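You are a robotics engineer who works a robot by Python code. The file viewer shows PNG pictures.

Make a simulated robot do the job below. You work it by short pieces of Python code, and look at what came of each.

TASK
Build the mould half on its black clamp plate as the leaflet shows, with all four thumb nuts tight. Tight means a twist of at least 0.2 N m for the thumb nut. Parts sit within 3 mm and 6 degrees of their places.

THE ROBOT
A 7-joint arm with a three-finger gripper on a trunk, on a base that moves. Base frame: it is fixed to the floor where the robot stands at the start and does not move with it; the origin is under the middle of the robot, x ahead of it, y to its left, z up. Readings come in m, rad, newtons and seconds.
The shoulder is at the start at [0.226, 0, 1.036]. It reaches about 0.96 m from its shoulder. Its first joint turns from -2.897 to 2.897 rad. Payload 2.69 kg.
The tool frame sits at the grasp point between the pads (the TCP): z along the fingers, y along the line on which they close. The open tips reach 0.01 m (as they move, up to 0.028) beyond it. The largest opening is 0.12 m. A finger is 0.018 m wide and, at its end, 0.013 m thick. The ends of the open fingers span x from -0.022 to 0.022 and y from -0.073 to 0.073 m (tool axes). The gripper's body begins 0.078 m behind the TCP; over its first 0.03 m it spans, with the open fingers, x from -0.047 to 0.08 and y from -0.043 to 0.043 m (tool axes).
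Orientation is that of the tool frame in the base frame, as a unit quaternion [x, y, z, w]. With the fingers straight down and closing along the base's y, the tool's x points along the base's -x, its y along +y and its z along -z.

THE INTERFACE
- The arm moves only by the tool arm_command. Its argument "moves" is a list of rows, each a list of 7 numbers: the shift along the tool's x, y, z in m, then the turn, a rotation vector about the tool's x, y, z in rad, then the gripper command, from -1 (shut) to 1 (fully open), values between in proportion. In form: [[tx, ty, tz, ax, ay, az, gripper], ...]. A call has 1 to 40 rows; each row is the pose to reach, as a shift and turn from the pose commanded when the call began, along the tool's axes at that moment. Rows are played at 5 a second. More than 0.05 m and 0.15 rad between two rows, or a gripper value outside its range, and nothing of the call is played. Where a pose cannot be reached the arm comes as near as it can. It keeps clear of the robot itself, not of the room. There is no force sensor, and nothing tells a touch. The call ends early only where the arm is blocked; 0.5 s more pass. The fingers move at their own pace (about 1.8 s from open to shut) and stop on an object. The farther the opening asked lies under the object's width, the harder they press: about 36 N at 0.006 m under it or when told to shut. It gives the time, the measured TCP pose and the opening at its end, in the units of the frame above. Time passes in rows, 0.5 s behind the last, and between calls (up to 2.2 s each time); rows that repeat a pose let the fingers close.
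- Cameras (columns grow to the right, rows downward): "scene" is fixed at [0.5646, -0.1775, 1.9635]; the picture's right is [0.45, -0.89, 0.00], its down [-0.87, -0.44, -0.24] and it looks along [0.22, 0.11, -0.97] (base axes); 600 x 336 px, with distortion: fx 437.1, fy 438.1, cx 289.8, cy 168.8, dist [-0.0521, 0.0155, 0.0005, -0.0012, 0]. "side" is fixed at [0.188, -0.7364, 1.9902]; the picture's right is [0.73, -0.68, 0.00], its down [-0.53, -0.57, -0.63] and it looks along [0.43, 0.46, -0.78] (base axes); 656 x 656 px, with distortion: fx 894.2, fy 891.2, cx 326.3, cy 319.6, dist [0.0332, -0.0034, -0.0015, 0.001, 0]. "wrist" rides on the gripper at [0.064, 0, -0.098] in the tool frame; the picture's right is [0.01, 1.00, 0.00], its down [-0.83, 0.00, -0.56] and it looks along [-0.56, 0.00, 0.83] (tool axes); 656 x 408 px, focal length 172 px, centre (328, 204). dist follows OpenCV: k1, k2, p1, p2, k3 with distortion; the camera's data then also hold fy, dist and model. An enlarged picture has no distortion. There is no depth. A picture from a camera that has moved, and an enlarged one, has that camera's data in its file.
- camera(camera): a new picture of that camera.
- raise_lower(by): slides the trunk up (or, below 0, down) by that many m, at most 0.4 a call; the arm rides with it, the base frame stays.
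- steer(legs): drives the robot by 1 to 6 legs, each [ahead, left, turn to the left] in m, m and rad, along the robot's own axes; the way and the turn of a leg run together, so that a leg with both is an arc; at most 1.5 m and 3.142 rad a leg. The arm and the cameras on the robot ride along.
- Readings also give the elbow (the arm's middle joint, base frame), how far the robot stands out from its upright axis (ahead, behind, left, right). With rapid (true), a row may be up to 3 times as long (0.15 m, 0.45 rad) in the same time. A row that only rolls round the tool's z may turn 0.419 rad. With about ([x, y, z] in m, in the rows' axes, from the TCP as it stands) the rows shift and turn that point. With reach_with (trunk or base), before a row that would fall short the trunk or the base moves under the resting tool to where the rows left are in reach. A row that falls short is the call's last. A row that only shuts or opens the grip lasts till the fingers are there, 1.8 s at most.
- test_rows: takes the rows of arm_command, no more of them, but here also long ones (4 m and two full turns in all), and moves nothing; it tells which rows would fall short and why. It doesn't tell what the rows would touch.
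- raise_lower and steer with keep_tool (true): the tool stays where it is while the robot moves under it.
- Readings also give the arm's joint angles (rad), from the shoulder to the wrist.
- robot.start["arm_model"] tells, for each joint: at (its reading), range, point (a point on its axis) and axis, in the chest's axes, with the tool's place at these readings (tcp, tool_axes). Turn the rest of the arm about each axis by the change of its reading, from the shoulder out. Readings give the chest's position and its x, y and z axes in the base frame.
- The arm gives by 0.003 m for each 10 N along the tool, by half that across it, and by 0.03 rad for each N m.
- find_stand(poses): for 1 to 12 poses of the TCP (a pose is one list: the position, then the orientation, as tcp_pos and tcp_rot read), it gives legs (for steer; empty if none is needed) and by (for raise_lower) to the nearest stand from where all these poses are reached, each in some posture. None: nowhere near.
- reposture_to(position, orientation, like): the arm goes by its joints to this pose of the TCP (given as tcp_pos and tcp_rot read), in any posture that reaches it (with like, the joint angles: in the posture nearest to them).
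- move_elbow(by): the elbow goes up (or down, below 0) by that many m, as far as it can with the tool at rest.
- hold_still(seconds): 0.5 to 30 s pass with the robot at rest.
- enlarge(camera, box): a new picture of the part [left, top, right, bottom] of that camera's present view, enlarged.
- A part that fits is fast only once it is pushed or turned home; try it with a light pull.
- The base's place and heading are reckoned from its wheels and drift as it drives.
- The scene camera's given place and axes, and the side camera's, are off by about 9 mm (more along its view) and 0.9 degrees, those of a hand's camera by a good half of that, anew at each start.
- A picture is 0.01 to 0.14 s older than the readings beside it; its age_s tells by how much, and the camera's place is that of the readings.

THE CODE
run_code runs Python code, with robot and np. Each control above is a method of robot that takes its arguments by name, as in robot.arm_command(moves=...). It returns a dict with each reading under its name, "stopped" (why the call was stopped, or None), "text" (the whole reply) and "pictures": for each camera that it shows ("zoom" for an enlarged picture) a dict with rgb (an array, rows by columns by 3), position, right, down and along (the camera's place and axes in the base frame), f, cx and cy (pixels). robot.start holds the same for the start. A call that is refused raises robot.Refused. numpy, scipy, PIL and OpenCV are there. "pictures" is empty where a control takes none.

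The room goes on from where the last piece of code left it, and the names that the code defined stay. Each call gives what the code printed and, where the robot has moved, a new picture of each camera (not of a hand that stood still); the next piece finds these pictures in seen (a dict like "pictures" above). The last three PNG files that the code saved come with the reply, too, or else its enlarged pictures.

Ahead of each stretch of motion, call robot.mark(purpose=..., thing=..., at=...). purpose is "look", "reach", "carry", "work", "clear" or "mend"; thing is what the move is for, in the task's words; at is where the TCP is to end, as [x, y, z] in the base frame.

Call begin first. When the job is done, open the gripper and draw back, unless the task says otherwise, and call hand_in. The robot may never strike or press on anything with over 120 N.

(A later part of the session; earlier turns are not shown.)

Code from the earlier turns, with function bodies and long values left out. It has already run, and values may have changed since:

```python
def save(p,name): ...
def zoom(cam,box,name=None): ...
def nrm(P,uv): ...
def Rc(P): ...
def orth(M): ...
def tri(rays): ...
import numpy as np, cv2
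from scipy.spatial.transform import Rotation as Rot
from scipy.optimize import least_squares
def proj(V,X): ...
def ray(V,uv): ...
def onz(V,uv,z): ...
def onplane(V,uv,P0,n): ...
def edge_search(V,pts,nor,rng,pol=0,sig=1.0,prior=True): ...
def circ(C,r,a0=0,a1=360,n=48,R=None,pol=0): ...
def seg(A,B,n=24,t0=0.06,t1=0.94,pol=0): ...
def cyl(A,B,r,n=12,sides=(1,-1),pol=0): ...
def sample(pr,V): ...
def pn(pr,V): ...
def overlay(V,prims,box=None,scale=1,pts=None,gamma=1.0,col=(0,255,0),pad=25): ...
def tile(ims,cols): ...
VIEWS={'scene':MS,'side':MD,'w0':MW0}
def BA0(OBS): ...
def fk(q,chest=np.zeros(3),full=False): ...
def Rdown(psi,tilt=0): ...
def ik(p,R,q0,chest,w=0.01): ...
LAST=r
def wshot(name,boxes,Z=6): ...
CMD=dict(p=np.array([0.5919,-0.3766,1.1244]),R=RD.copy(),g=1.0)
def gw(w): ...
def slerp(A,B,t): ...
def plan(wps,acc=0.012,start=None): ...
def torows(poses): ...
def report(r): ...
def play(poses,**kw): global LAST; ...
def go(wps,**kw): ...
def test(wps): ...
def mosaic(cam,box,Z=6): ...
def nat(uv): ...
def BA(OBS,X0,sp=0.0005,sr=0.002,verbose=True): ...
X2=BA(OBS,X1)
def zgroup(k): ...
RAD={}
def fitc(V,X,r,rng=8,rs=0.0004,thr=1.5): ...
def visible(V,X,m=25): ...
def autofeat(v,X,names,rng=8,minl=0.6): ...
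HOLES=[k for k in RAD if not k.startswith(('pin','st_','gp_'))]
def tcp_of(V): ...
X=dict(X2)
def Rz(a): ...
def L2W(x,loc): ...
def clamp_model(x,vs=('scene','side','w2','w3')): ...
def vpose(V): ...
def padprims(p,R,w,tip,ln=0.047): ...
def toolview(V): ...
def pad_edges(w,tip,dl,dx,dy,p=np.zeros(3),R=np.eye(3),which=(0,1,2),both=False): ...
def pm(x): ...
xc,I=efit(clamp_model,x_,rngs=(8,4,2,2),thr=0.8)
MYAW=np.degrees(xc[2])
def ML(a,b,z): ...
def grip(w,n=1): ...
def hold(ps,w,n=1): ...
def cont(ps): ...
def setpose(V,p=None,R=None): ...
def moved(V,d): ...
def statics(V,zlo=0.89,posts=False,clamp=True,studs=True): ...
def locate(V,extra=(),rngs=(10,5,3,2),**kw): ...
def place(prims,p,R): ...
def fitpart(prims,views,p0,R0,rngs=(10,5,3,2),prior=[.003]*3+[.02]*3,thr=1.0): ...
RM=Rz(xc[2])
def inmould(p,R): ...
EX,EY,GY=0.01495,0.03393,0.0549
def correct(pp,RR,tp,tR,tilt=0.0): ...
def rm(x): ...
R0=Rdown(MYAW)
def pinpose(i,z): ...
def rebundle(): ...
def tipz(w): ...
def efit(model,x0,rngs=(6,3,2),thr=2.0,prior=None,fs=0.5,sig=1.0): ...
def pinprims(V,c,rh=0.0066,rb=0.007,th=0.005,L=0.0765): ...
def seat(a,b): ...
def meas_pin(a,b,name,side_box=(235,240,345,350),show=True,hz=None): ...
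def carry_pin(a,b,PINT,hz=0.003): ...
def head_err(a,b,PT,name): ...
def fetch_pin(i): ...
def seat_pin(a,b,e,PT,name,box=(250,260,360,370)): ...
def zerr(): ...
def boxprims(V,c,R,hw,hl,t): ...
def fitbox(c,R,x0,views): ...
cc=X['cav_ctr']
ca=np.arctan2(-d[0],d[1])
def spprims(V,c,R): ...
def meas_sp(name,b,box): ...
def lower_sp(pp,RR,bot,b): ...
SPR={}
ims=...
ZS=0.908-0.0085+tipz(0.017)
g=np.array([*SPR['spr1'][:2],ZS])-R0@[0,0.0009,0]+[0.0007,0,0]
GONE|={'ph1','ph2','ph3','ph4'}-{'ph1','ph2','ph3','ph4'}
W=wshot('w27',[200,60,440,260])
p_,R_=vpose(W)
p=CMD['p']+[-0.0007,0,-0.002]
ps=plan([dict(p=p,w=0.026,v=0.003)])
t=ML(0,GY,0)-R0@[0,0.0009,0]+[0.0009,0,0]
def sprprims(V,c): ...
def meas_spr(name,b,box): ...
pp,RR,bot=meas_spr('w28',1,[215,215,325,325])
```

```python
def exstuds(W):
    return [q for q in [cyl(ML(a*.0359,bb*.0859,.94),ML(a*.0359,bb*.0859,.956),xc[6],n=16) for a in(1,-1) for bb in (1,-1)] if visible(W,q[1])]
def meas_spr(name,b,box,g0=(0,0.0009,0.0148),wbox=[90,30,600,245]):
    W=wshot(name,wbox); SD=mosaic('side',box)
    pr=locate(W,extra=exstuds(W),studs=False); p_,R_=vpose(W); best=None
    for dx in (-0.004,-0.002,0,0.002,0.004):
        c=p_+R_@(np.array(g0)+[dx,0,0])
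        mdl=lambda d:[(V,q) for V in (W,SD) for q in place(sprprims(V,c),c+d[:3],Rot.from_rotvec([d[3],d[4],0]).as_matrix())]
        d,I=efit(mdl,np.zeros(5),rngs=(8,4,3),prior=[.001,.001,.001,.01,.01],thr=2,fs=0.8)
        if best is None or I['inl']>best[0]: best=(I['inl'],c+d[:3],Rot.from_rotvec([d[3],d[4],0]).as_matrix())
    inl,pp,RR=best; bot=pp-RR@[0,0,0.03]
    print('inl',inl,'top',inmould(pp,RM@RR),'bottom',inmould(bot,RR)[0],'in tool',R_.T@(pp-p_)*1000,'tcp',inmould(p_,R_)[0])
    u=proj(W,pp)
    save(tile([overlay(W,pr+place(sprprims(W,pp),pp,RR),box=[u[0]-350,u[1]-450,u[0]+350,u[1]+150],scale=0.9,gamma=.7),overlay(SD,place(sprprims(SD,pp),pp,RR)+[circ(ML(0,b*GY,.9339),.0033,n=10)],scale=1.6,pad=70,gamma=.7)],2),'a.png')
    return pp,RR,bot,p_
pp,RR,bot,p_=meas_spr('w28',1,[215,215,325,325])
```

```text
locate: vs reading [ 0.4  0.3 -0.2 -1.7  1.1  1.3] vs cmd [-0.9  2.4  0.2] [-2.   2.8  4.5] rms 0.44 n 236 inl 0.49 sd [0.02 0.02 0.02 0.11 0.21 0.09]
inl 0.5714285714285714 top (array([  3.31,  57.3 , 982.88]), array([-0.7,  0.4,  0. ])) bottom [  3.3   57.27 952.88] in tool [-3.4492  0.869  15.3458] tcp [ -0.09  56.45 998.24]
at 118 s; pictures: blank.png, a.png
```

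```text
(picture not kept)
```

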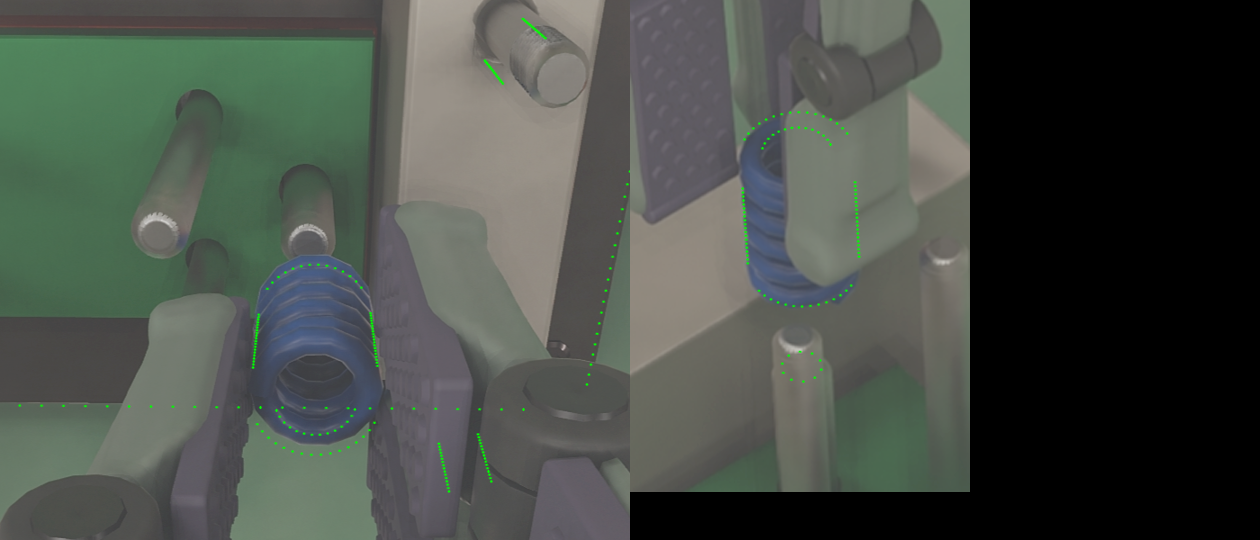

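```python
def blueview(V):
    a=V['rgb'].astype(np.float32); b=(a[...,2]-a[...,0])/(a[...,2]+a[...,0]+10)
    m=(b>0.22).astype(np.uint8); m=cv2.morphologyEx(m,cv2.MORPH_CLOSE,np.ones((5,5),np.uint8))
    cs,_=cv2.findContours(m,cv2.RETR_EXTERNAL,cv2.CHAIN_APPROX_NONE); m=np.zeros_like(m); cv2.drawContours(m,cs,-1,1,-1)
    U=dict(V); U['rgb']=np.repeat((m*200+20)[...,None],3,2).astype(np.uint8); return U
def sprprims(V,c,r=.0091,t=.0015,h=.0283):
    a=np.degrees(np.arctan2(*(V['p']-c)[1::-1]))
    return [cyl([0,0,-h+.001],[0,0,-t-.001],r,n=20),circ([0,0,-t],r,a+105,a+255,n=24),circ([0,0,-h],r,a-75,a+75,n=24)]
BV=[blueview(VIEWS[v]) for v in('scene','side','w1','w7','w27')]; c=np.r_[SPR['spr1'][:2],.908]
mdl=lambda x:[(V,q) for V in BV for q in place(sprprims(V,c,*x[2:]),np.r_[x[:2],.908],np.eye(3))]
x,I=efit(mdl,[*c[:2],.0091,.0015,.0283],rngs=(8,4,3),fs=1,thr=5); print(x,I['inl']); SDIM=x[2:]
def fit_spr(W,SD,b):
    p_,R_=vpose(W); best=None; BV=[blueview(W),blueview(SD)]
    for dx in (-0.003,0,0.003):
        c=p_+R_@np.array([dx,0.0009,0.0148])
        mdl=lambda d:[(V,q) for V in BV for q in place(sprprims(V,c,*SDIM),c+d[:3],Rot.from_rotvec([d[3],d[4],0]).as_matrix())]
        d,I=efit(mdl,np.zeros(5),rngs=(16,8,4,3),prior=[.001,.001,.001,.02,.02],thr=5,fs=1)
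        if best is None or I['inl']>best[0]: best=(I['inl'],c+d[:3],Rot.from_rotvec([d[3],d[4],0]).as_matrix())
    inl,pp,RR=best; bot=pp-RR@[0,0,0.03]
    print('inl',inl,'top',inmould(pp,RM@RR),'bottom',inmould(bot,RR)[0],'in tool',R_.T@(pp-p_)*1000,'tcp',inmould(p_,R_)[0])
    save(tile([overlay(V,place(sprprims(V,pp,*SDIM),pp,RR)+[circ(ML(0,b*GY,.9339),.0033,n=10)],scale=s,pad=40,gamma=.7) for V,s in((W,1.2),(SD,1.8))],2),'a.png')
    return pp,RR,bot,p_
W=VIEWS['w28']; SD=mosaic('side',[215,215,325,325])
pp,RR,bot,p_=fit_spr(W,SD,1)
```

```text
[ 0.8584 -0.2991  0.0087  0.0012  0.0269] 0.7613636363636364
inl 0.35795454545454547 top (array([  3.6 ,  57.98, 977.58]), array([-33.7,  34.1,   0. ])) bottom [  2.63  56.91 947.62] in tool [-3.7566  1.5601 20.6435] tcp [ -0.09  56.45 998.24]
at 118 s; pictures: blank.png, a.png
```

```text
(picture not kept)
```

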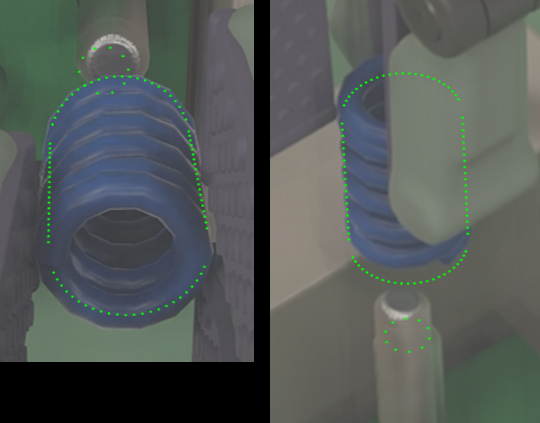

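```python
W=VIEWS['w28']
pr=statics(W,studs=False)+exstuds(W)+[circ(ML(a*.0359,b*.0859,.9712),.003,n=12) for a in(1,-1) for b in(1,-1)]+[circ(ML(0,b*GY,.9339),.0033,n=12) for b in(1,-1)]
save(overlay(W,pr,box=[100,0,3060,1290],scale=0.55,gamma=.7),'a.png')
```

```text
at 118 s; pictures: a.png
```

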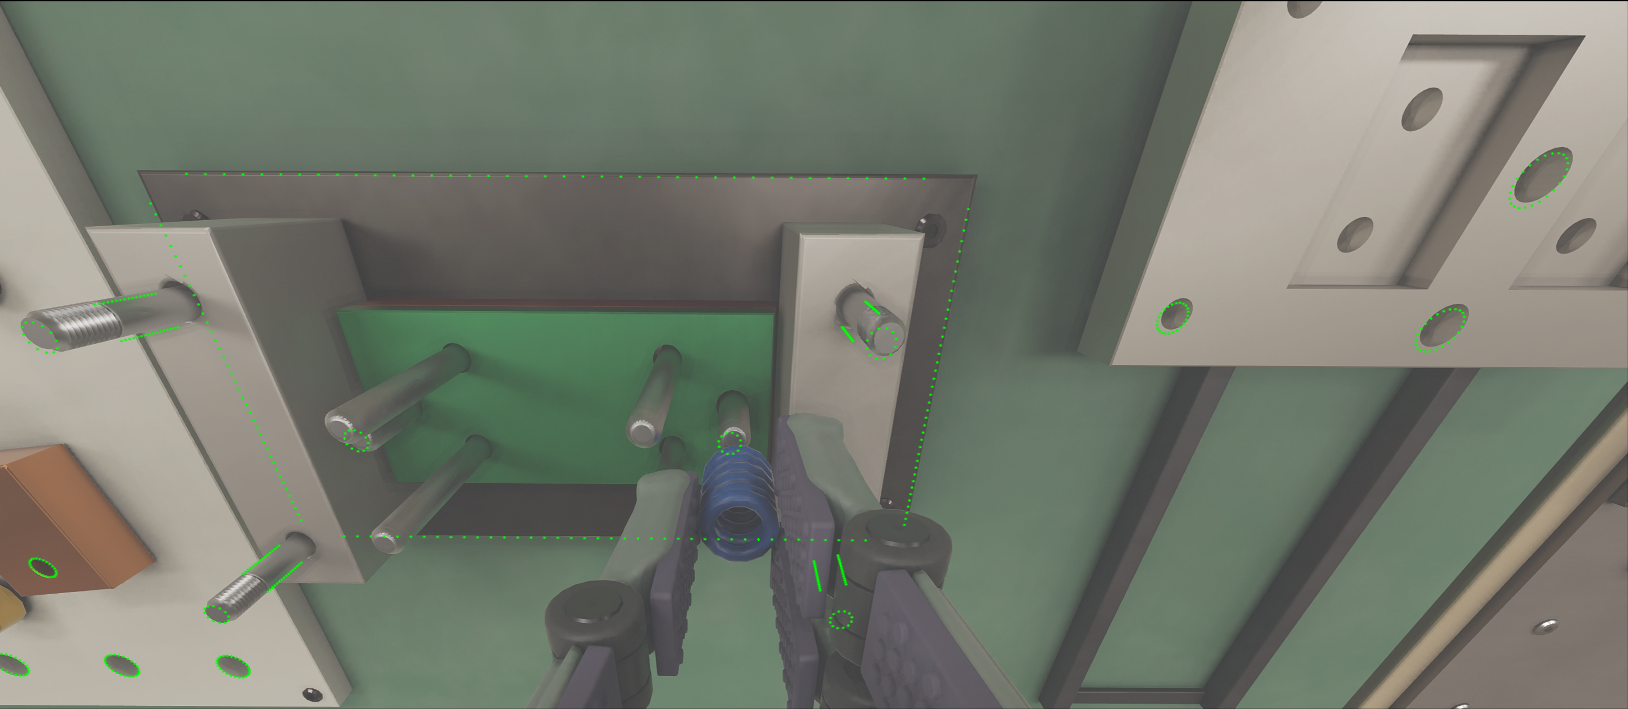

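```python
def gradim(V):
    if 'gx' not in V or V['gx'].shape[:2]!=V['rgb'].shape[:2]:
        g=cv2.GaussianBlur(V['rgb'].astype(np.float32),(0,0),1.2); V['gx']=cv2.Sobel(g,cv2.CV_32F,1,0)/8; V['gy']=cv2.Sobel(g,cv2.CV_32F,0,1)/8
    return V['gx'],V['gy']
def shiftsearch(V,prs,rng):
    "best 2D shift of a group of prims; returns shift, score, distinctness"
    a=np.vstack([pn(p,V)[0] for p in prs]); n=np.vstack([pn(p,V)[1] for p in prs]); H,W=V['rgb'].shape[:2]
    l,t=(a.min(0)-rng-6).astype(int); r,b=(a.max(0)+rng+7).astype(int)
    if l<0 or t<0 or r>W or b>H: return None
    g=cv2.GaussianBlur(V['rgb'][t:b,l:r].astype(np.float32),(0,0),1.3); gx=cv2.Sobel(g,cv2.CV_32F,1,0)/8; gy=cv2.Sobel(g,cv2.CV_32F,0,1)/8
    S=np.zeros((2*rng+1,2*rng+1))
    for (x,y),nn in zip(np.round(a-[l,t]).astype(int),n):
        sl=(slice(y-rng,y+rng+1),slice(x-rng,x+rng+1)); S+=np.sqrt(np.minimum(np.linalg.norm(gx[sl]*nn[0]+gy[sl]*nn[1],axis=2),8))
    S/=len(a); iy,ix=np.unravel_index(S.argmax(),S.shape); yy,xx=np.mgrid[:2*rng+1,:2*rng+1]
    return np.array([ix-rng,iy-rng],float),S.max(),S.max()/S[np.hypot(yy-iy,xx-ix)>5].max()
def locate(V,extra=(),rngs=(5,3,2),quiet=False,**kw):
    setpose(V); pr=statics(V,**kw)+list(extra); ob=[]
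    for q in pr:
        if q[0]=='c':
            s=shiftsearch(V,[q],22)
            if s is not None and s[2]>1.15 and s[1]>1.2: ob.append((q[1],proj(V,q[1])+s[0]))
    d0=np.zeros(6); sg=np.array([.0007]*3+[.002]*3)
    if len(ob)>=2:
        P=np.array([o[0] for o in ob]); U=np.array([o[1] for o in ob])
        def res(d,c):
            r=(proj(moved(V,d),P)-U).ravel(); return np.r_[np.sign(r)*c*np.sqrt(np.log1p((r/c)**2)),d/sg]
        for c in (8,3,1.5): d0=least_squares(res,d0,args=(c,),x_scale=sg).x
        ng=(np.abs(proj(moved(V,d0),P)-U).max(1)<2.5).sum()
    else: ng=0; rngs=(12,8)+tuple(rngs)
    def mdl(d):
        U=moved(V,d); return [(U,p) for p in pr]
    d,I=efit(mdl,d0,rngs=rngs if ng>=3 else (9,)+tuple(rngs),prior=sg,thr=1.0)
    U=moved(V,d); V['p']=U['p']; V['R']=U['R']; p,R=vpose(V)
    if not quiet: print('locate: holes %d/%d'%(ng,len(ob)),'vs reading',(d*1000).round(1),'vs cmd',((p-V['cmd'][0])*1000).round(1),(Rot.from_matrix(R@V['cmd'][1].T).as_rotvec()*1000).round(1),'rms %.2f n %d inl %.2f'%(I['rms'],I['n'],I['inl']))
    return pr
def studtops(W): return [q for q in [circ(ML(a*.0359,b*.0859,.9712),.003,n=24) for a in(1,-1) for b in(1,-1)] if visible(W,q[1])]
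pr=locate(W,extra=exstuds(W),studs=False)
def blueview(V):
    a=cv2.GaussianBlur(V['rgb'].astype(np.float32),(0,0),0.8); b=(a[...,2]-a[...,0])/(a[...,2]+a[...,0]+10)
    m=(b>0.13).astype(np.uint8); m=cv2.morphologyEx(m,cv2.MORPH_CLOSE,np.ones((5,5),np.uint8))
    cs,_=cv2.findContours(m,cv2.RETR_EXTERNAL,cv2.CHAIN_APPROX_NONE); m=np.zeros_like(m); cv2.drawContours(m,cs,-1,1,-1)
    U=dict(V); U['rgb']=np.repeat((m*200+20)[...,None],3,2).astype(np.uint8); return U
BV=[blueview(VIEWS[v]) for v in('scene','side','w1','w7')]; c=np.r_[SPR['spr1'][:2],.908]
mdl=lambda x:[(V,q) for V in BV for q in place(sprprims(V,c,*x[2:]),np.r_[x[:2],.908],np.eye(3))]
x,I=efit(mdl,[*c[:2],.0091,.0015,.0283],rngs=(8,4,3),fs=1,thr=5); print(x,I['inl']); SDIM=x[2:]
pp,RR,bot,p_=fit_spr(W,SD,1)
u=proj(W,pp); save(tile([overlay(blueview(W),studtops(W),box=[u[0]-150,u[1]-250,u[0]+150,u[1]+150]),overlay(W,studtops(W)+exstuds(W),box=[u[0]-150,u[1]-450,u[0]+350,u[1]-50],gamma=.7),overlay(blueview(SD),[],box=[200,200,500,500])],3),'b.png')
```

```text
locate: holes 6/6 vs reading [ 1.4 -1.2 -0.2  1.3  0.5  0.2] vs cmd [0.1 1.  0.3] [0.9 2.2 3.3] rms 0.32 n 365 inl 0.76
[ 0.8585 -0.299   0.0089  0.0013  0.0273] 0.8835227272727273
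inl 0.5454545454545454 top (array([  2.93,  56.93, 982.54]), array([-41.1,  29. ,   0. ])) bottom [  2.13  55.65 952.58] in tool [-2.0159  1.8574 15.7183] tcp [  0.95  55.05 998.26]
at 118 s; pictures: a.png, b.png
```

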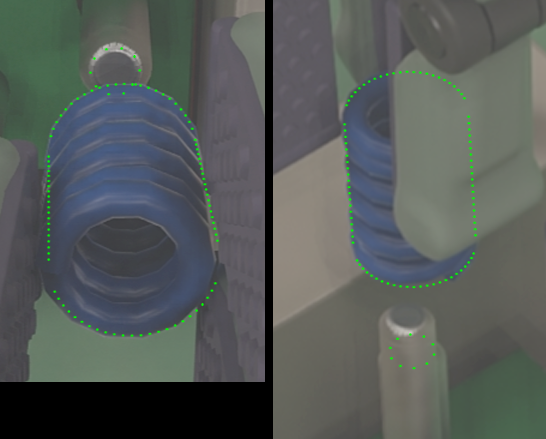

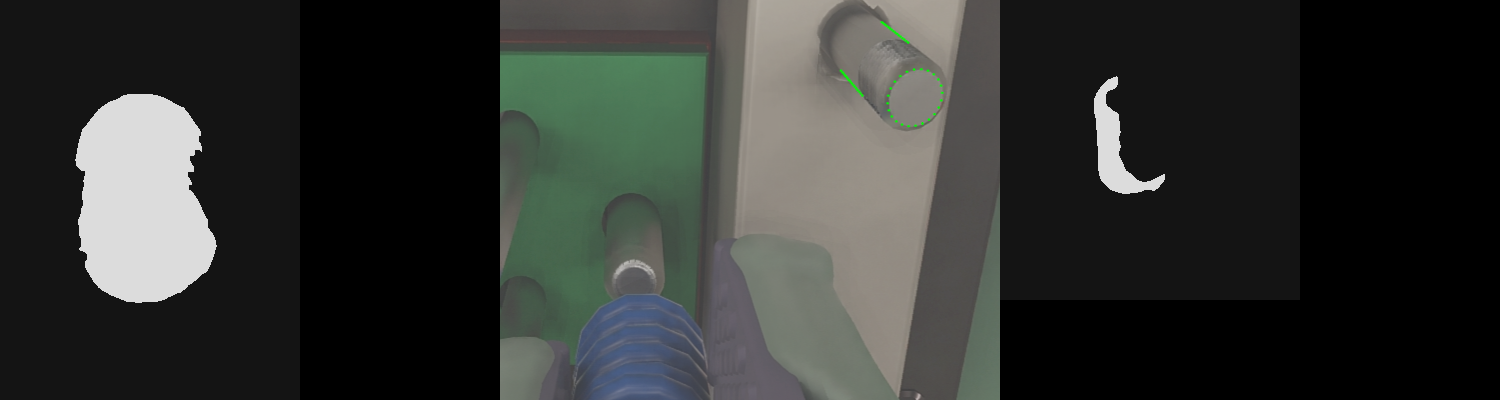

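```python
bot=ML(0.0022,0.0557,0.9526)
cp,cR=correct(bot,np.eye(3),ML(0,GY,0.9526),Rz(np.radians(3.7)))
cp=cp+[0.0003,0.0003,0]
go([dict(p=cp+[0,0,-0.002],R=cR,v=0.003,wv=0.04,blend=0),dict(p=cp+[0,0,-0.014],v=0.006)])
W=wshot('w29',[90,30,600,245]); SD=mosaic('side',[215,225,325,335]); pr=locate(W,extra=exstuds(W)+studtops(W),studs=False)
pp,RR,bot,p_=fit_spr(W,SD,1)
```

```text
t=119.4 cmd=[ 0.7658 -0.001   0.984 ] err_mm=[-2.7  0.3  0.1] rot_mrad=[-0.  2.  0.] w=0.0183 q=[-1.1   1.83  1.2   2.09 -1.99 -1.75 -1.08] chestz=1.0365 stop=None
locate: holes 5/5 vs reading [ 1.  -1.   0.4  0.6 -1.2 -0.2] vs cmd [-1.2  0.   0.3] [ 1.2  1.7 -0.1] rms 0.37 n 358 inl 0.65
inl 0.4772727272727273 top (array([ -0.51,  55.14, 968.62]), array([-29.4,  14.6,   0. ])) bottom [ -0.9   54.23 938.64] in tool [-1.714   1.5522 15.6383] tcp [ -2.1   53.46 984.26]
at 119 s; pictures: scene, wrist, side, blank.png, a.png
```

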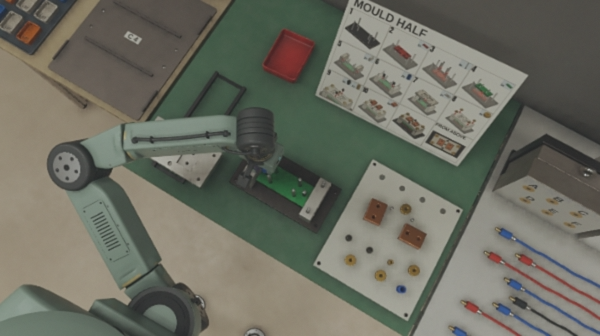

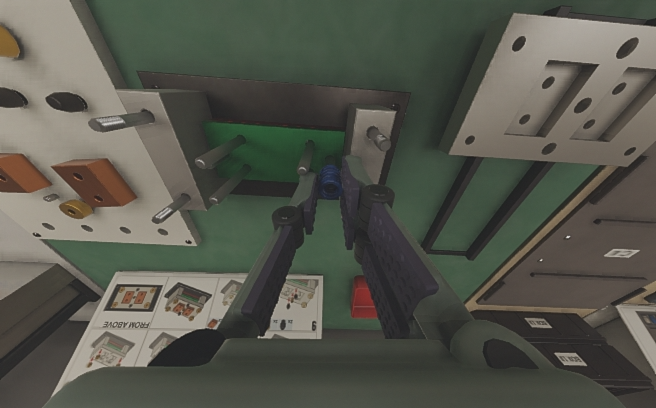

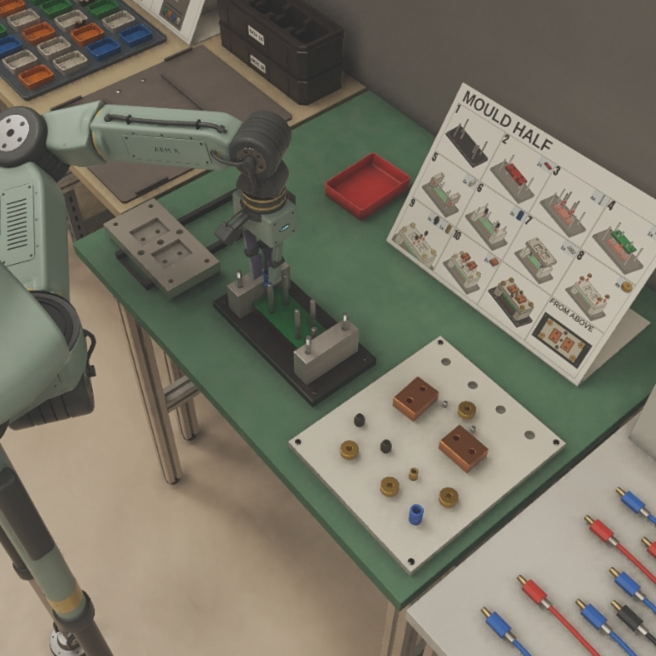

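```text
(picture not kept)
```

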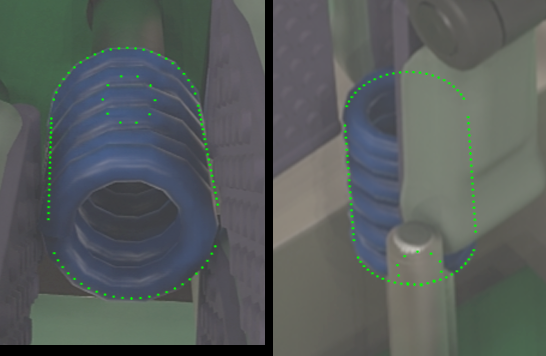

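```python
cp=CMD['p']+[0.0006,0.0005,0]
go([dict(p=cp+[0,0,-0.002],v=0.002,blend=0),dict(p=cp+[0,0,-0.012],v=0.003,blend=0),dict(p=[cp[0],cp[1],0.9612],v=0.005)])
W=wshot('w30',[90,30,600,245]); SD=mosaic('side',[215,225,325,335]); pr=locate(W,extra=exstuds(W)+studtops(W),studs=False)
pp,RR,bot,p_=fit_spr(W,SD,1)
```

```text
t=121.2 cmd=[ 0.7664 -0.0005  0.9612] err_mm=[-2.   0.5 -1. ] rot_mrad=[2. 2. 0.] w=0.0183 q=[-1.11  1.82  1.25  2.12 -1.96 -1.71 -1.08] chestz=1.0332 stop=None
locate: holes 3/3 vs reading [ 0.3 -1.3  0.1 -0.1 -0.4  0.1] vs cmd [-1.3 -0.1 -0.3] [ 1.6  2.3 -0.8] rms 0.39 n 209 inl 0.54
inl 0.4772727272727273 top (array([ -0.23,  55.38, 945.28]), array([-28.7,   3.6,  -0. ])) bottom [ -0.3   54.51 915.3 ] in tool [-1.5744  1.4426 15.6121] tcp [ -1.68  53.82 960.9 ]
at 121 s; pictures: scene, wrist, side, blank.png, a.png
```

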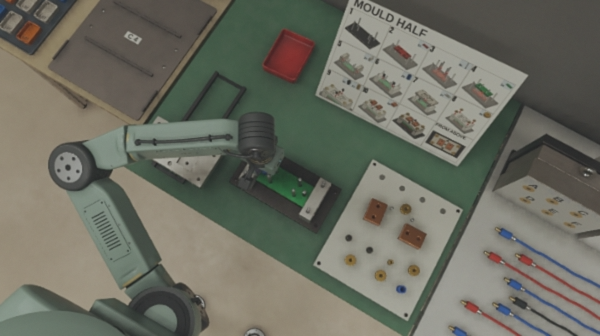

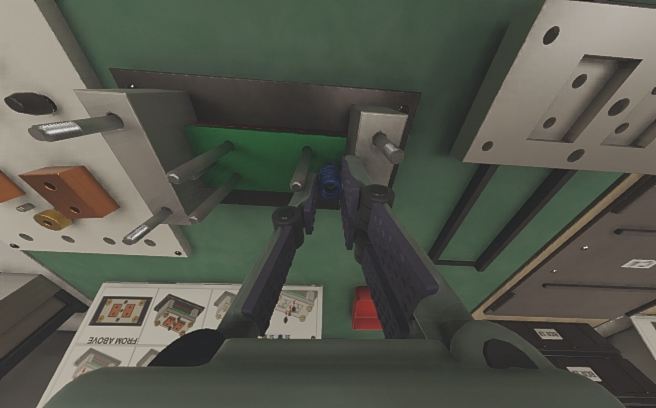

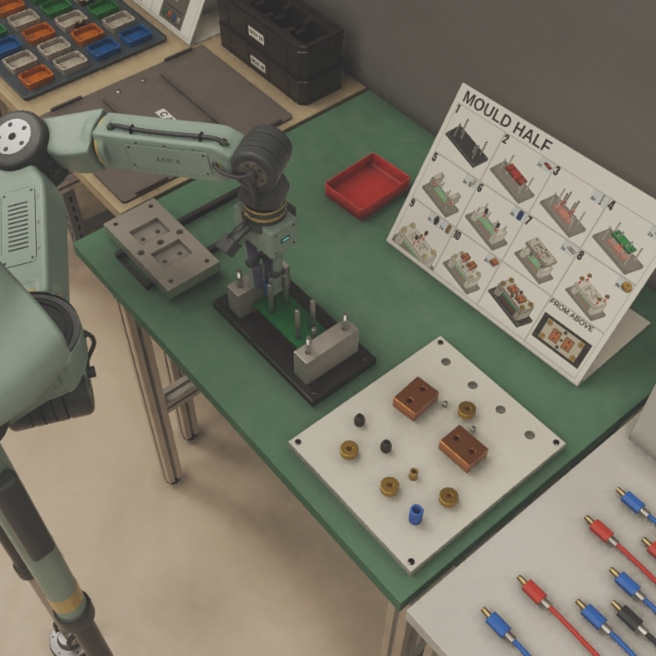

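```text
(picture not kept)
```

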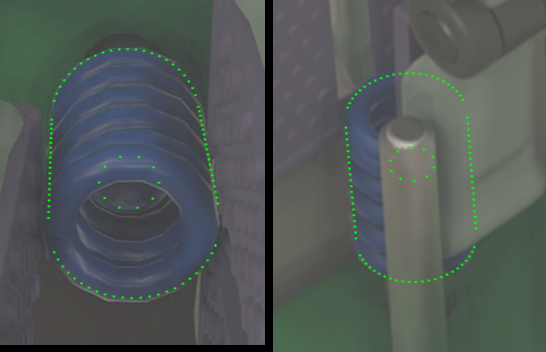

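```python
p=CMD['p'].copy()
robot.mark(purpose='clear',thing='spring',at=[p[0],p[1],1.02])
ps=[(p,CMD['R'],gw(0.025))]*2
Rs=Rdown(-95)
g=np.array([*SPR['spr2'][:2],ZS])-Rs@[0,0.0007,0]+[0.0007,0,0]
ps+=plan([dict(p=[p[0],p[1],1.0],v=0.018,blend=0),dict(p=[p[0],p[1],1.03],v=0.03,blend=0.022),dict(p=[g[0],g[1],1.0],R=Rs,w=0.036,blend=0.05),dict(p=g+[0,0,0.02],w=0.034,v=0.03,blend=0),dict(p=g+[0,0,0.002],v=0.01)],start=cont(ps))
robot.mark(purpose='reach',thing='spring',at=[*g])
play(ps)
W=wshot('w31',[273,110,383,230]); setpose(W); p_,R_=vpose(W); c=np.r_[SPR['spr2'][:2],.908]
B=blueview(W); d,I=efit(lambda d:[(B,q) for q in place(sprprims(B,c,*SDIM),c+[d[0],d[1],0],np.eye(3))],[0,0],rngs=(14,7,3),thr=5,fs=1); st=R_.T@(c+[d[0],d[1],0]-p_); print('spring in tool',st*1000,I['inl'])
SD=mosaic('side',[215,225,325,335]); SS=mosaic('scene',[225,135,325,191]); save(tile([SD['rgb'][150:560,100:560],SS['rgb']],2),'a.png')
```

```text
t=126.5 cmd=[ 0.6645 -0.418   0.9249] err_mm=[-1.6  1.2  0.1] rot_mrad=[-0. -6.  4.] w=0.0339 q=[ 0.09  1.8   1.44  1.74 -1.82 -1.65 -0.2 ] chestz=1.0364 stop=None
spring in tool [-2.1302  2.1856 16.8113] 0.6704545454545454
at 126 s; pictures: scene, wrist, side, blank.png, a.png
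```

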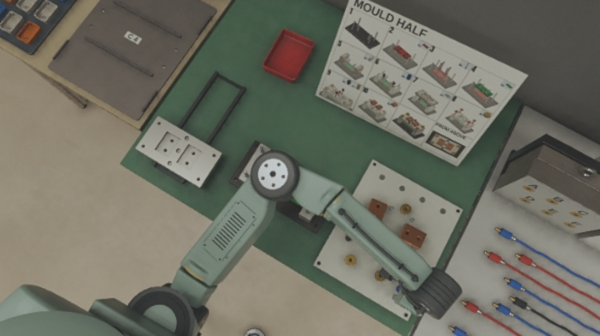

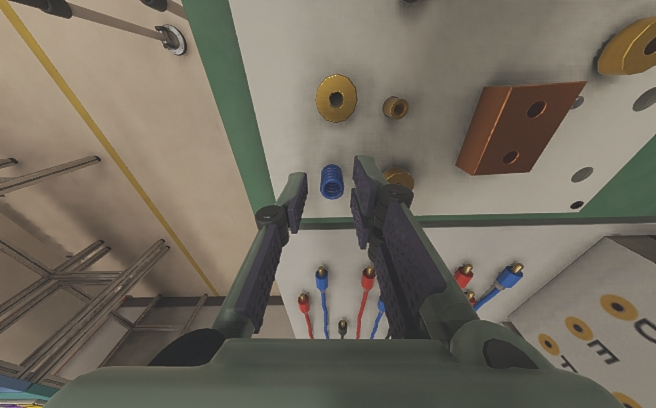

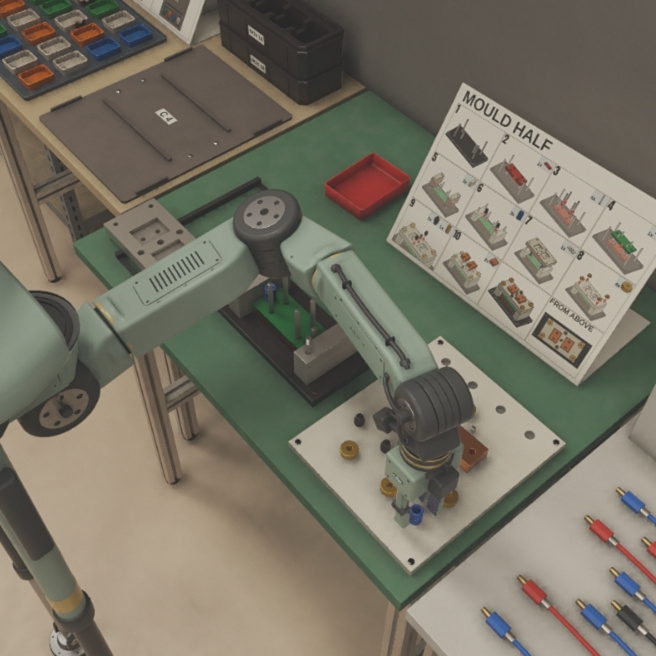

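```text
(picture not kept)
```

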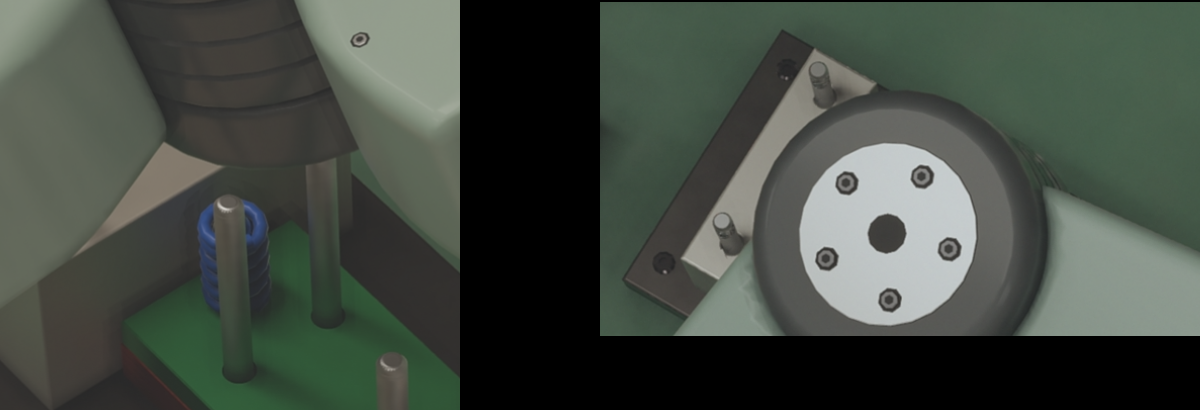

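```python
print('elbow',LAST['elbow'])
p=CMD['p']+CMD['R']@[-0.0017,0.0014,0.002]
ps=plan([dict(p=p,w=0.026,v=0.003)]); play(hold(ps,0.010,2))
assert 0.014<LAST['width']<0.02
R180=Rdown(MYAW-180)
t=ML(0,-GY,0)-R180@[0,0.0009,0]+[0.0009,0,0]
robot.mark(purpose='carry',thing='spring',at=[t[0],t[1],0.961])
go([dict(p=p+[0,0,0.014],v=0.008,blend=0),dict(p=[p[0],p[1],1.035],R=Rdown(-115),v=0.035,blend=0.035),dict(p=[t[0],t[1],1.035],R=R180,blend=0.015),dict(p=[t[0],t[1],0.998],v=0.012)])
W=wshot('w32',[60,30,570,245]); SD=mosaic('side',[260,250,370,360]); pr=locate(W,extra=exstuds(W)+studtops(W),studs=False)
pp,RR,bot,p_=fit_spr(W,SD,-1)
```

```text
elbow [0.7313, -0.0617, 1.1214]
t=127.9 cmd=[ 0.6657 -0.4198  0.9229] err_mm=[-2.5  0.8 -0.3] rot_mrad=[-0. -3.  4.] w=0.0178 q=[ 0.09  1.8   1.45  1.74 -1.81 -1.65 -0.2 ] chestz=1.0364 stop=None
t=132.2 cmd=[ 0.7617 -0.1084  0.998 ] err_mm=[-3.   0.1 -1.1] rot_mrad=[2. 2. 5.] w=0.0178 q=[-0.79  1.82  1.18  2.03 -1.98 -1.79  1.85] chestz=1.0363 stop=None
locate: holes 5/5 vs reading [ 2.1 -0.   1.  -1.4  1.   0.4] vs cmd [-1.4 -0.   0.1] [-0.7  1.7  5.5] rms 0.38 n 354 inl 0.67
inl 0.3465909090909091 top (array([ -1.89, -55.1 , 982.39]), array([ -6.8, -58.9,  -0. ])) bottom [ -0.11 -55.21 952.44] in tool [-1.411   1.0069 15.7336] tcp [ -0.46 -54.07 998.12]
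at 132 s; pictures: scene, wrist, side, blank.png, a.png
```

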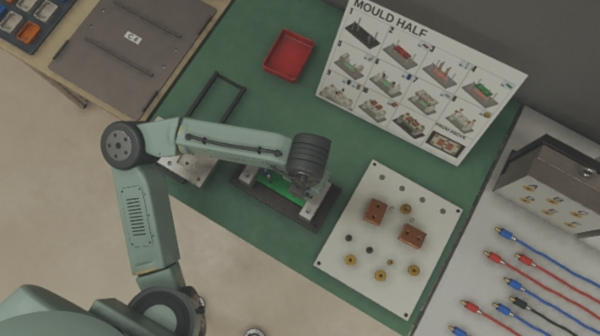

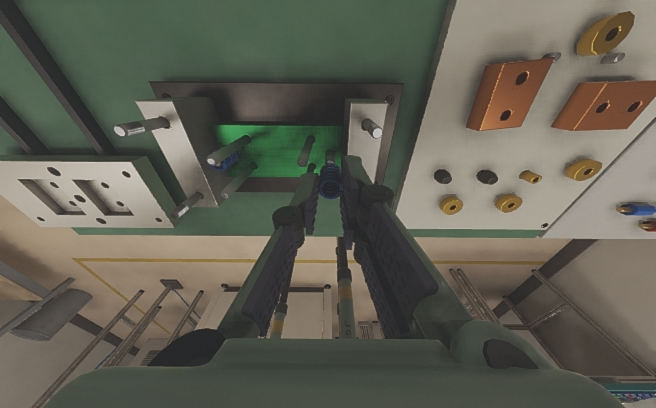

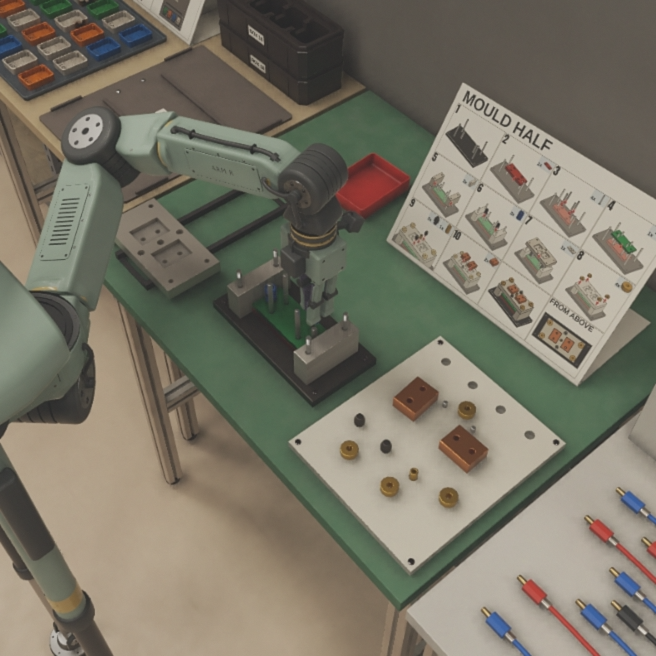

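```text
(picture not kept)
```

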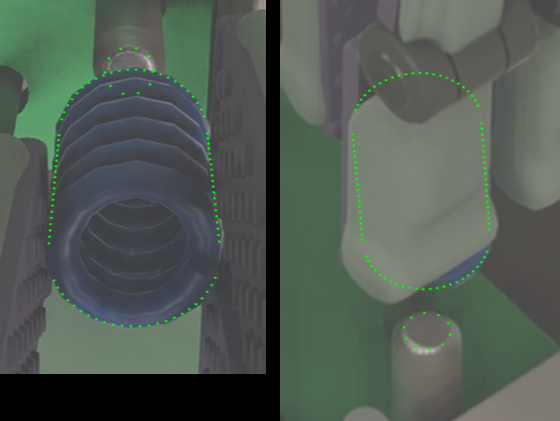

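```python
cp=CMD['p']+[0.0002,0.0003,0]
go([dict(p=cp+[0,0,-0.014],v=0.006,blend=0),dict(p=cp+[0,0,-0.026],v=0.003,blend=0),dict(p=[cp[0]+0.0002,cp[1],0.9612],v=0.005)])
W=wshot('w33',[60,30,570,245]); SD=mosaic('side',[260,260,370,370]); pr=locate(W,extra=exstuds(W)+studtops(W),studs=False)
pp,RR,bot,p_=fit_spr(W,SD,-1)
```

```text
t=134.3 cmd=[ 0.7621 -0.1081  0.9612] err_mm=[-1.9 -0.9 -1.4] rot_mrad=[0. 2. 5.] w=0.0178 q=[-0.8   1.78  1.24  2.08 -1.92 -1.75  1.84] chestz=1.0339 stop=None
locate: holes 0/1 vs reading [-0.2  0.2  0.5 -0.4 -4.8 -6.3] vs cmd [-3.3  0.1  0.1] [-1.1 -3.8 -1.1] rms 0.49 n 135 inl 0.33
inl 0.19318181818181818 top (array([ -2.64, -54.72, 945.8 ]), array([ 6.1, 28.2,  0. ])) bottom [ -3.49 -54.58 915.82] in tool [-0.7169  0.9843 15.5004] tcp [ -1.98 -53.73 961.31]
at 134 s; pictures: scene, wrist, side, blank.png, a.png
```

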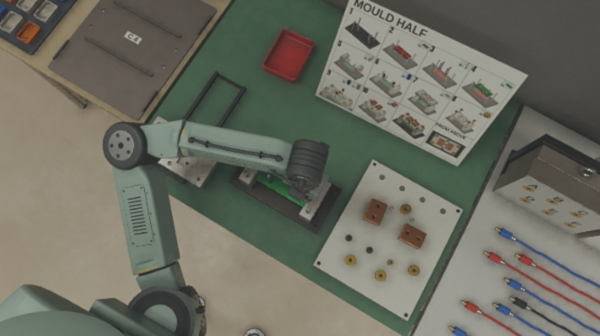

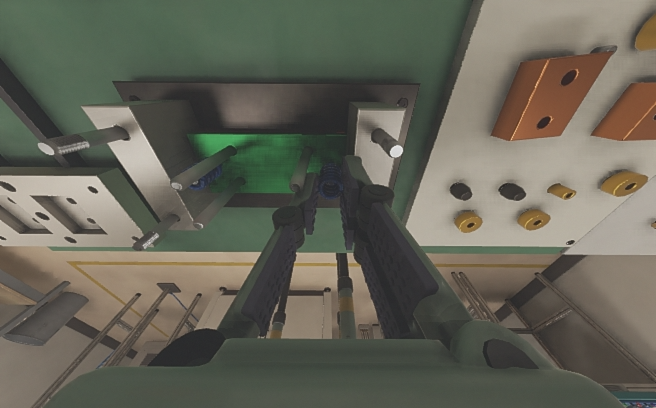

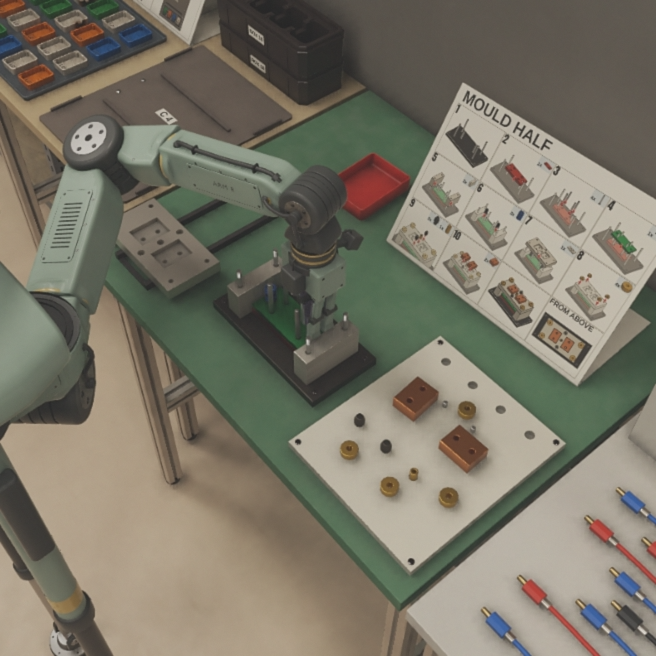

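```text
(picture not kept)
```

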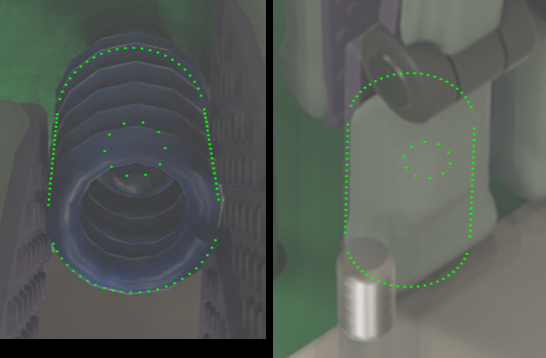

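```python
p=CMD['p'].copy()
robot.mark(purpose='clear',thing='spring',at=[p[0],p[1],1.02])
ps=[(p,CMD['R'],gw(0.025))]*2
Rc_=Rdown(np.degrees(ca)-90-0.15)
g=np.array([cc[0],cc[1],0.8941])-Rc_@[0,0.00045,0]+[0.0014,0,0]
ps+=plan([dict(p=[p[0],p[1],1.0],v=0.018,blend=0),dict(p=[p[0],p[1],1.03],v=0.03,blend=0.022),dict(p=[g[0],g[1],1.005],R=Rc_,w=0.12,blend=0.05),dict(p=g+[0,0,0.03],v=0.03,blend=0),dict(p=g,v=0.012)],start=cont(ps))
robot.mark(purpose='reach',thing='cavity plate',at=[*g])
play(ps)
CAV=[circ([a*.0359,b*.0859,0],.0045,n=30) for a in(1,-1) for b in(1,-1)]+[circ([a*.039,0,0],.0063,n=30) for a in(1,0,-1)]+[circ([a*EX,b*EY,-.01],.00468,n=30) for a in(1,-1) for b in(1,-1)]
W=wshot('w34',[200,30,460,280]); locate(W,studs=False,clamp=False,extra=[circ(X[k],RAD[k],n=24) for k in X if k.startswith('pk_')]); p_,R_=vpose(W); print('plate in tool',R_.T@(cc-p_)*1000)
SD=mosaic('side',[215,240,375,390]); SS=mosaic('scene',[225,135,340,225]); save(tile([cv2.resize(SD['rgb'],None,fx=.7,fy=.7,interpolation=cv2.INTER_AREA),SS['rgb']],2),'a.png')
```

```text
t=139.8 cmd=[0.7153 0.2281 0.8941] err_mm=[-1.4 -0.9 -0.3] rot_mrad=[ 0.  0. -0.] w=0.1199 q=[-1.68  1.69  1.38  2.13 -1.77 -1.66  1.16] chestz=1.0384 stop=None
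locate: holes 7/7 vs reading [ 0.6 -0.2 -0.2  0.3  0.2  1.2] vs cmd [-1.8 -1.  -0.2] [-0.2  0.1  1.2] rms 0.43 n 161 inl 0.96
plate in tool [ 0.9811  0.795  -6.0008]
at 140 s; pictures: scene, wrist, side, blank.png, a.png
```

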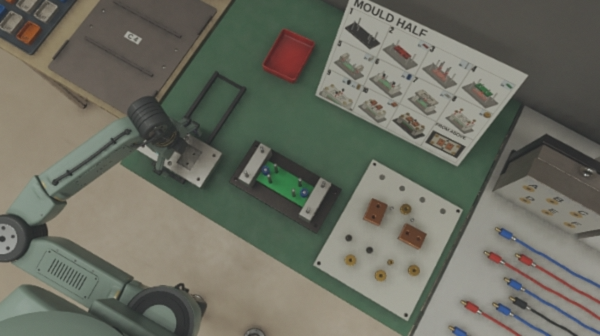

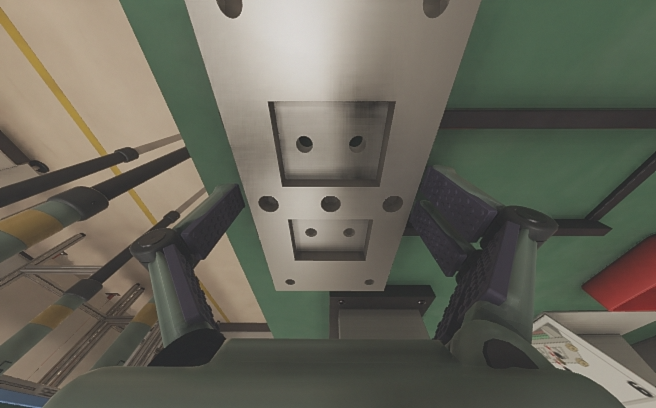

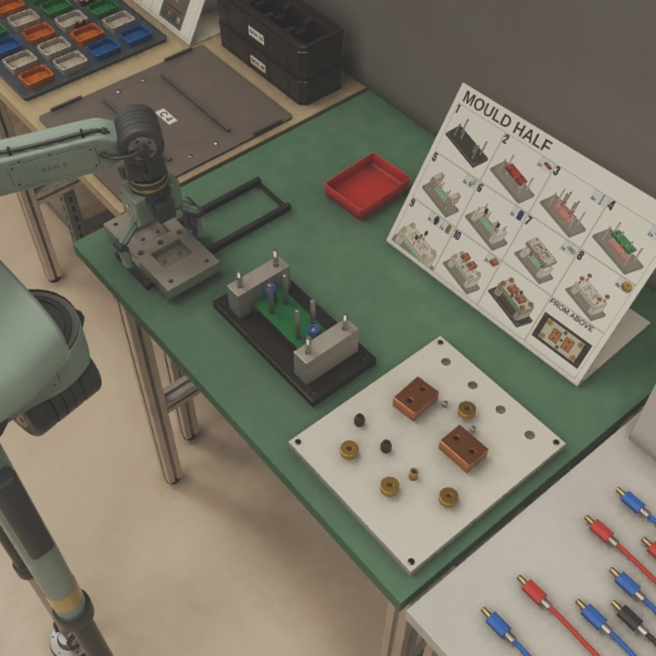

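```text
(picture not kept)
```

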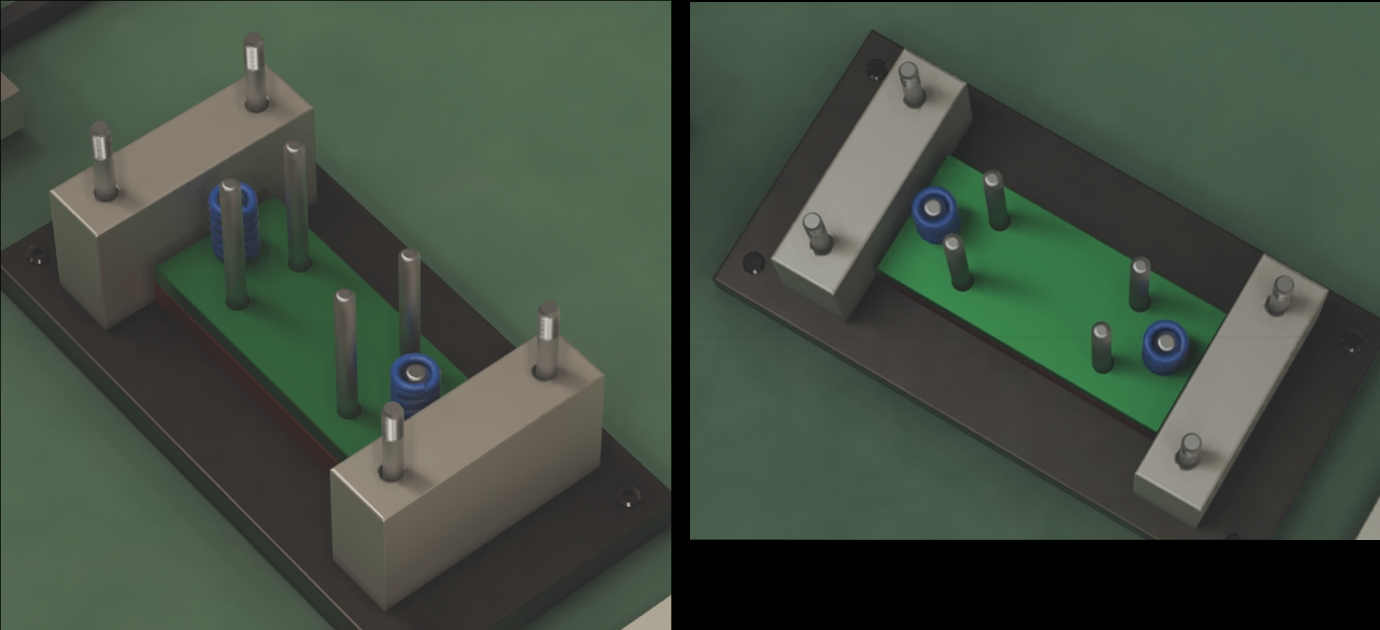

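```python
for a in(1,-1):
    for b in(1,-1):
        c=ML(a*EX,b*EY,0)
        mdl=lambda x:[(V,q) for V in(SD,SS) for q in (cyl([x[0],x[1],.94],[x[0],x[1],.966],.004,n=20),circ([x[0],x[1],x[2]],.0026,n=20))]
        x,I=efit(mdl,[c[0]-.0004,c[1],.9695],rngs=(5,3,2),thr=1,prior=[.001,.001,.001]); print(a,b,(inmould(x,RM)[0]-[a*EX*1e3,b*EY*1e3,0]).round(2),round(I['inl'],2))
p=CMD['p']+CMD['R']@[0.0008,0.0003,0]
ps=plan([dict(p=p,w=0.112,v=0.003)]); play(hold(ps,0.094,2))
assert 0.1<LAST['width']<0.106
GONE|={k for k in HOLES if k.startswith(('cav','pk'))}
robot.mark(purpose='carry',thing='cavity plate',at=[*ML(0,0,0.952)])
t=ML(0,0,0)+[0.0008,0,0]
go([dict(p=p+[0,0,0.01],v=0.006,blend=0),dict(p=[p[0],p[1],1.02],v=0.03,blend=0.03),dict(p=[t[0],t[1],1.02],R=Rdown(MYAW-90-0.15),v=0.04,blend=0.014),dict(p=[t[0],t[1],0.994],v=0.008)],acc=0.008)
def meas_cav(name,box):
    W=wshot(name,[150,0,520,335]); SD=mosaic('side',box)
    pr=locate(W,studs=False,clamp=False); p_,R_=vpose(W); c=p_+[0.0004,0,0.006]
    pp,RR=fitpart(CAV,[SD],c,RM,rngs=(8,4,2),prior=[.001,.001,.001,.003,.003,.004]); print('side only',inmould(pp,RR))
    d=fitpart(CAV,[W],c,RM,rngs=(14,7,3,2)); print('wrist only',inmould(*d),'in tool',R_.T@(d[0]-p_)*1000)
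    pp,RR=fitpart(CAV,[W,SD],*d,rngs=(4,3,2)); print('both',inmould(pp,RR))
    save(tile([overlay(W,pr+place(CAV,pp,RR),box=[0,0,2220,2010],scale=0.33,gamma=.7),overlay(SD,place(CAV,pp,RR),box=[0,0,*SD['rgb'].shape[1::-1]],scale=0.7,gamma=.7)],2),'a.png')
    return pp,RR
pp,RR=meas_cav('w35',[210,215,375,370])
```

```text
1 1 [ -0.41  -0.18 969.84] 0.92
1 -1 [ -1.02  -0.14 969.73] 0.92
-1 1 [ -0.4   -0.18 969.85] 0.92
-1 -1 [ -1.14  -0.18 971.06] 0.89
t=141.2 cmd=[0.7156 0.2288 0.8941] err_mm=[-2.8  0.5 -2.1] rot_mrad=[-3.  0. -0.] w=0.104 q=[-1.68  1.69  1.38  2.12 -1.77 -1.66  1.17] chestz=1.0382 stop=None
t=145.4 cmd=[ 0.7646 -0.0545  0.994 ] err_mm=[-1.6 -0.4  0.5] rot_mrad=[-1.  1. -0.] w=0.104 q=[-1.    1.96  1.24  2.06 -2.07 -1.65  0.48] chestz=1.035 stop=None
locate: holes 3/3 vs reading [ 0.5  0.3  0.  -0.1 -1.6  1.1] vs cmd [-0.9 -0.3 -0.2] [-1.2 -0.9  0.2] rms 0.19 n 134 inl 0.70
part: d [-0.05 -0.24 -0.12  0.34  0.06 -0.43] rms 0.15 n 295 inl 0.89 sd [0.14 0.16 0.24 0.44 0.54 0.29]
side only (array([  0.24,  -0.51, 999.72]), array([ 0.3,  0.1, -0.4]))
part: d [-0.1  -0.67 -0.09  0.11 -0.3  -1.04] rms 0.43 n 265 inl 0.80 sd [0.01 0.01 0.01 0.16 0.31 0.12]
wrist only (array([  0.22,  -0.94, 999.75]), array([ 0.1, -0.3, -1. ])) in tool [-0.6539  0.3454 -5.9066]
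part: d [-0.03  0.21  0.23  0.9  -0.32  0.34] rms 0.34 n 531 inl 0.80 sd [0.01 0.01 0.01 0.17 0.28 0.11]
both (array([  0.17,  -0.73, 999.97]), array([ 1. , -0.6, -0.7]))
at 145 s; pictures: scene, wrist, side, blank.png, a.png
```

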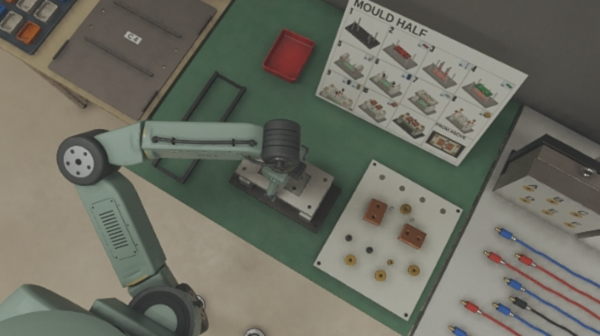

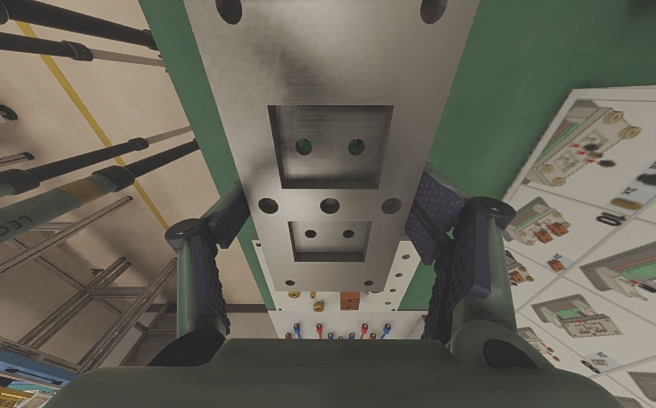

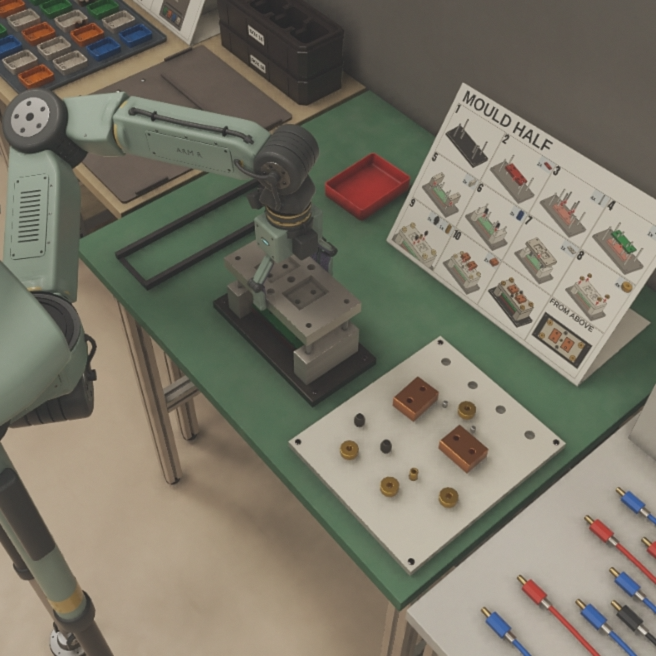

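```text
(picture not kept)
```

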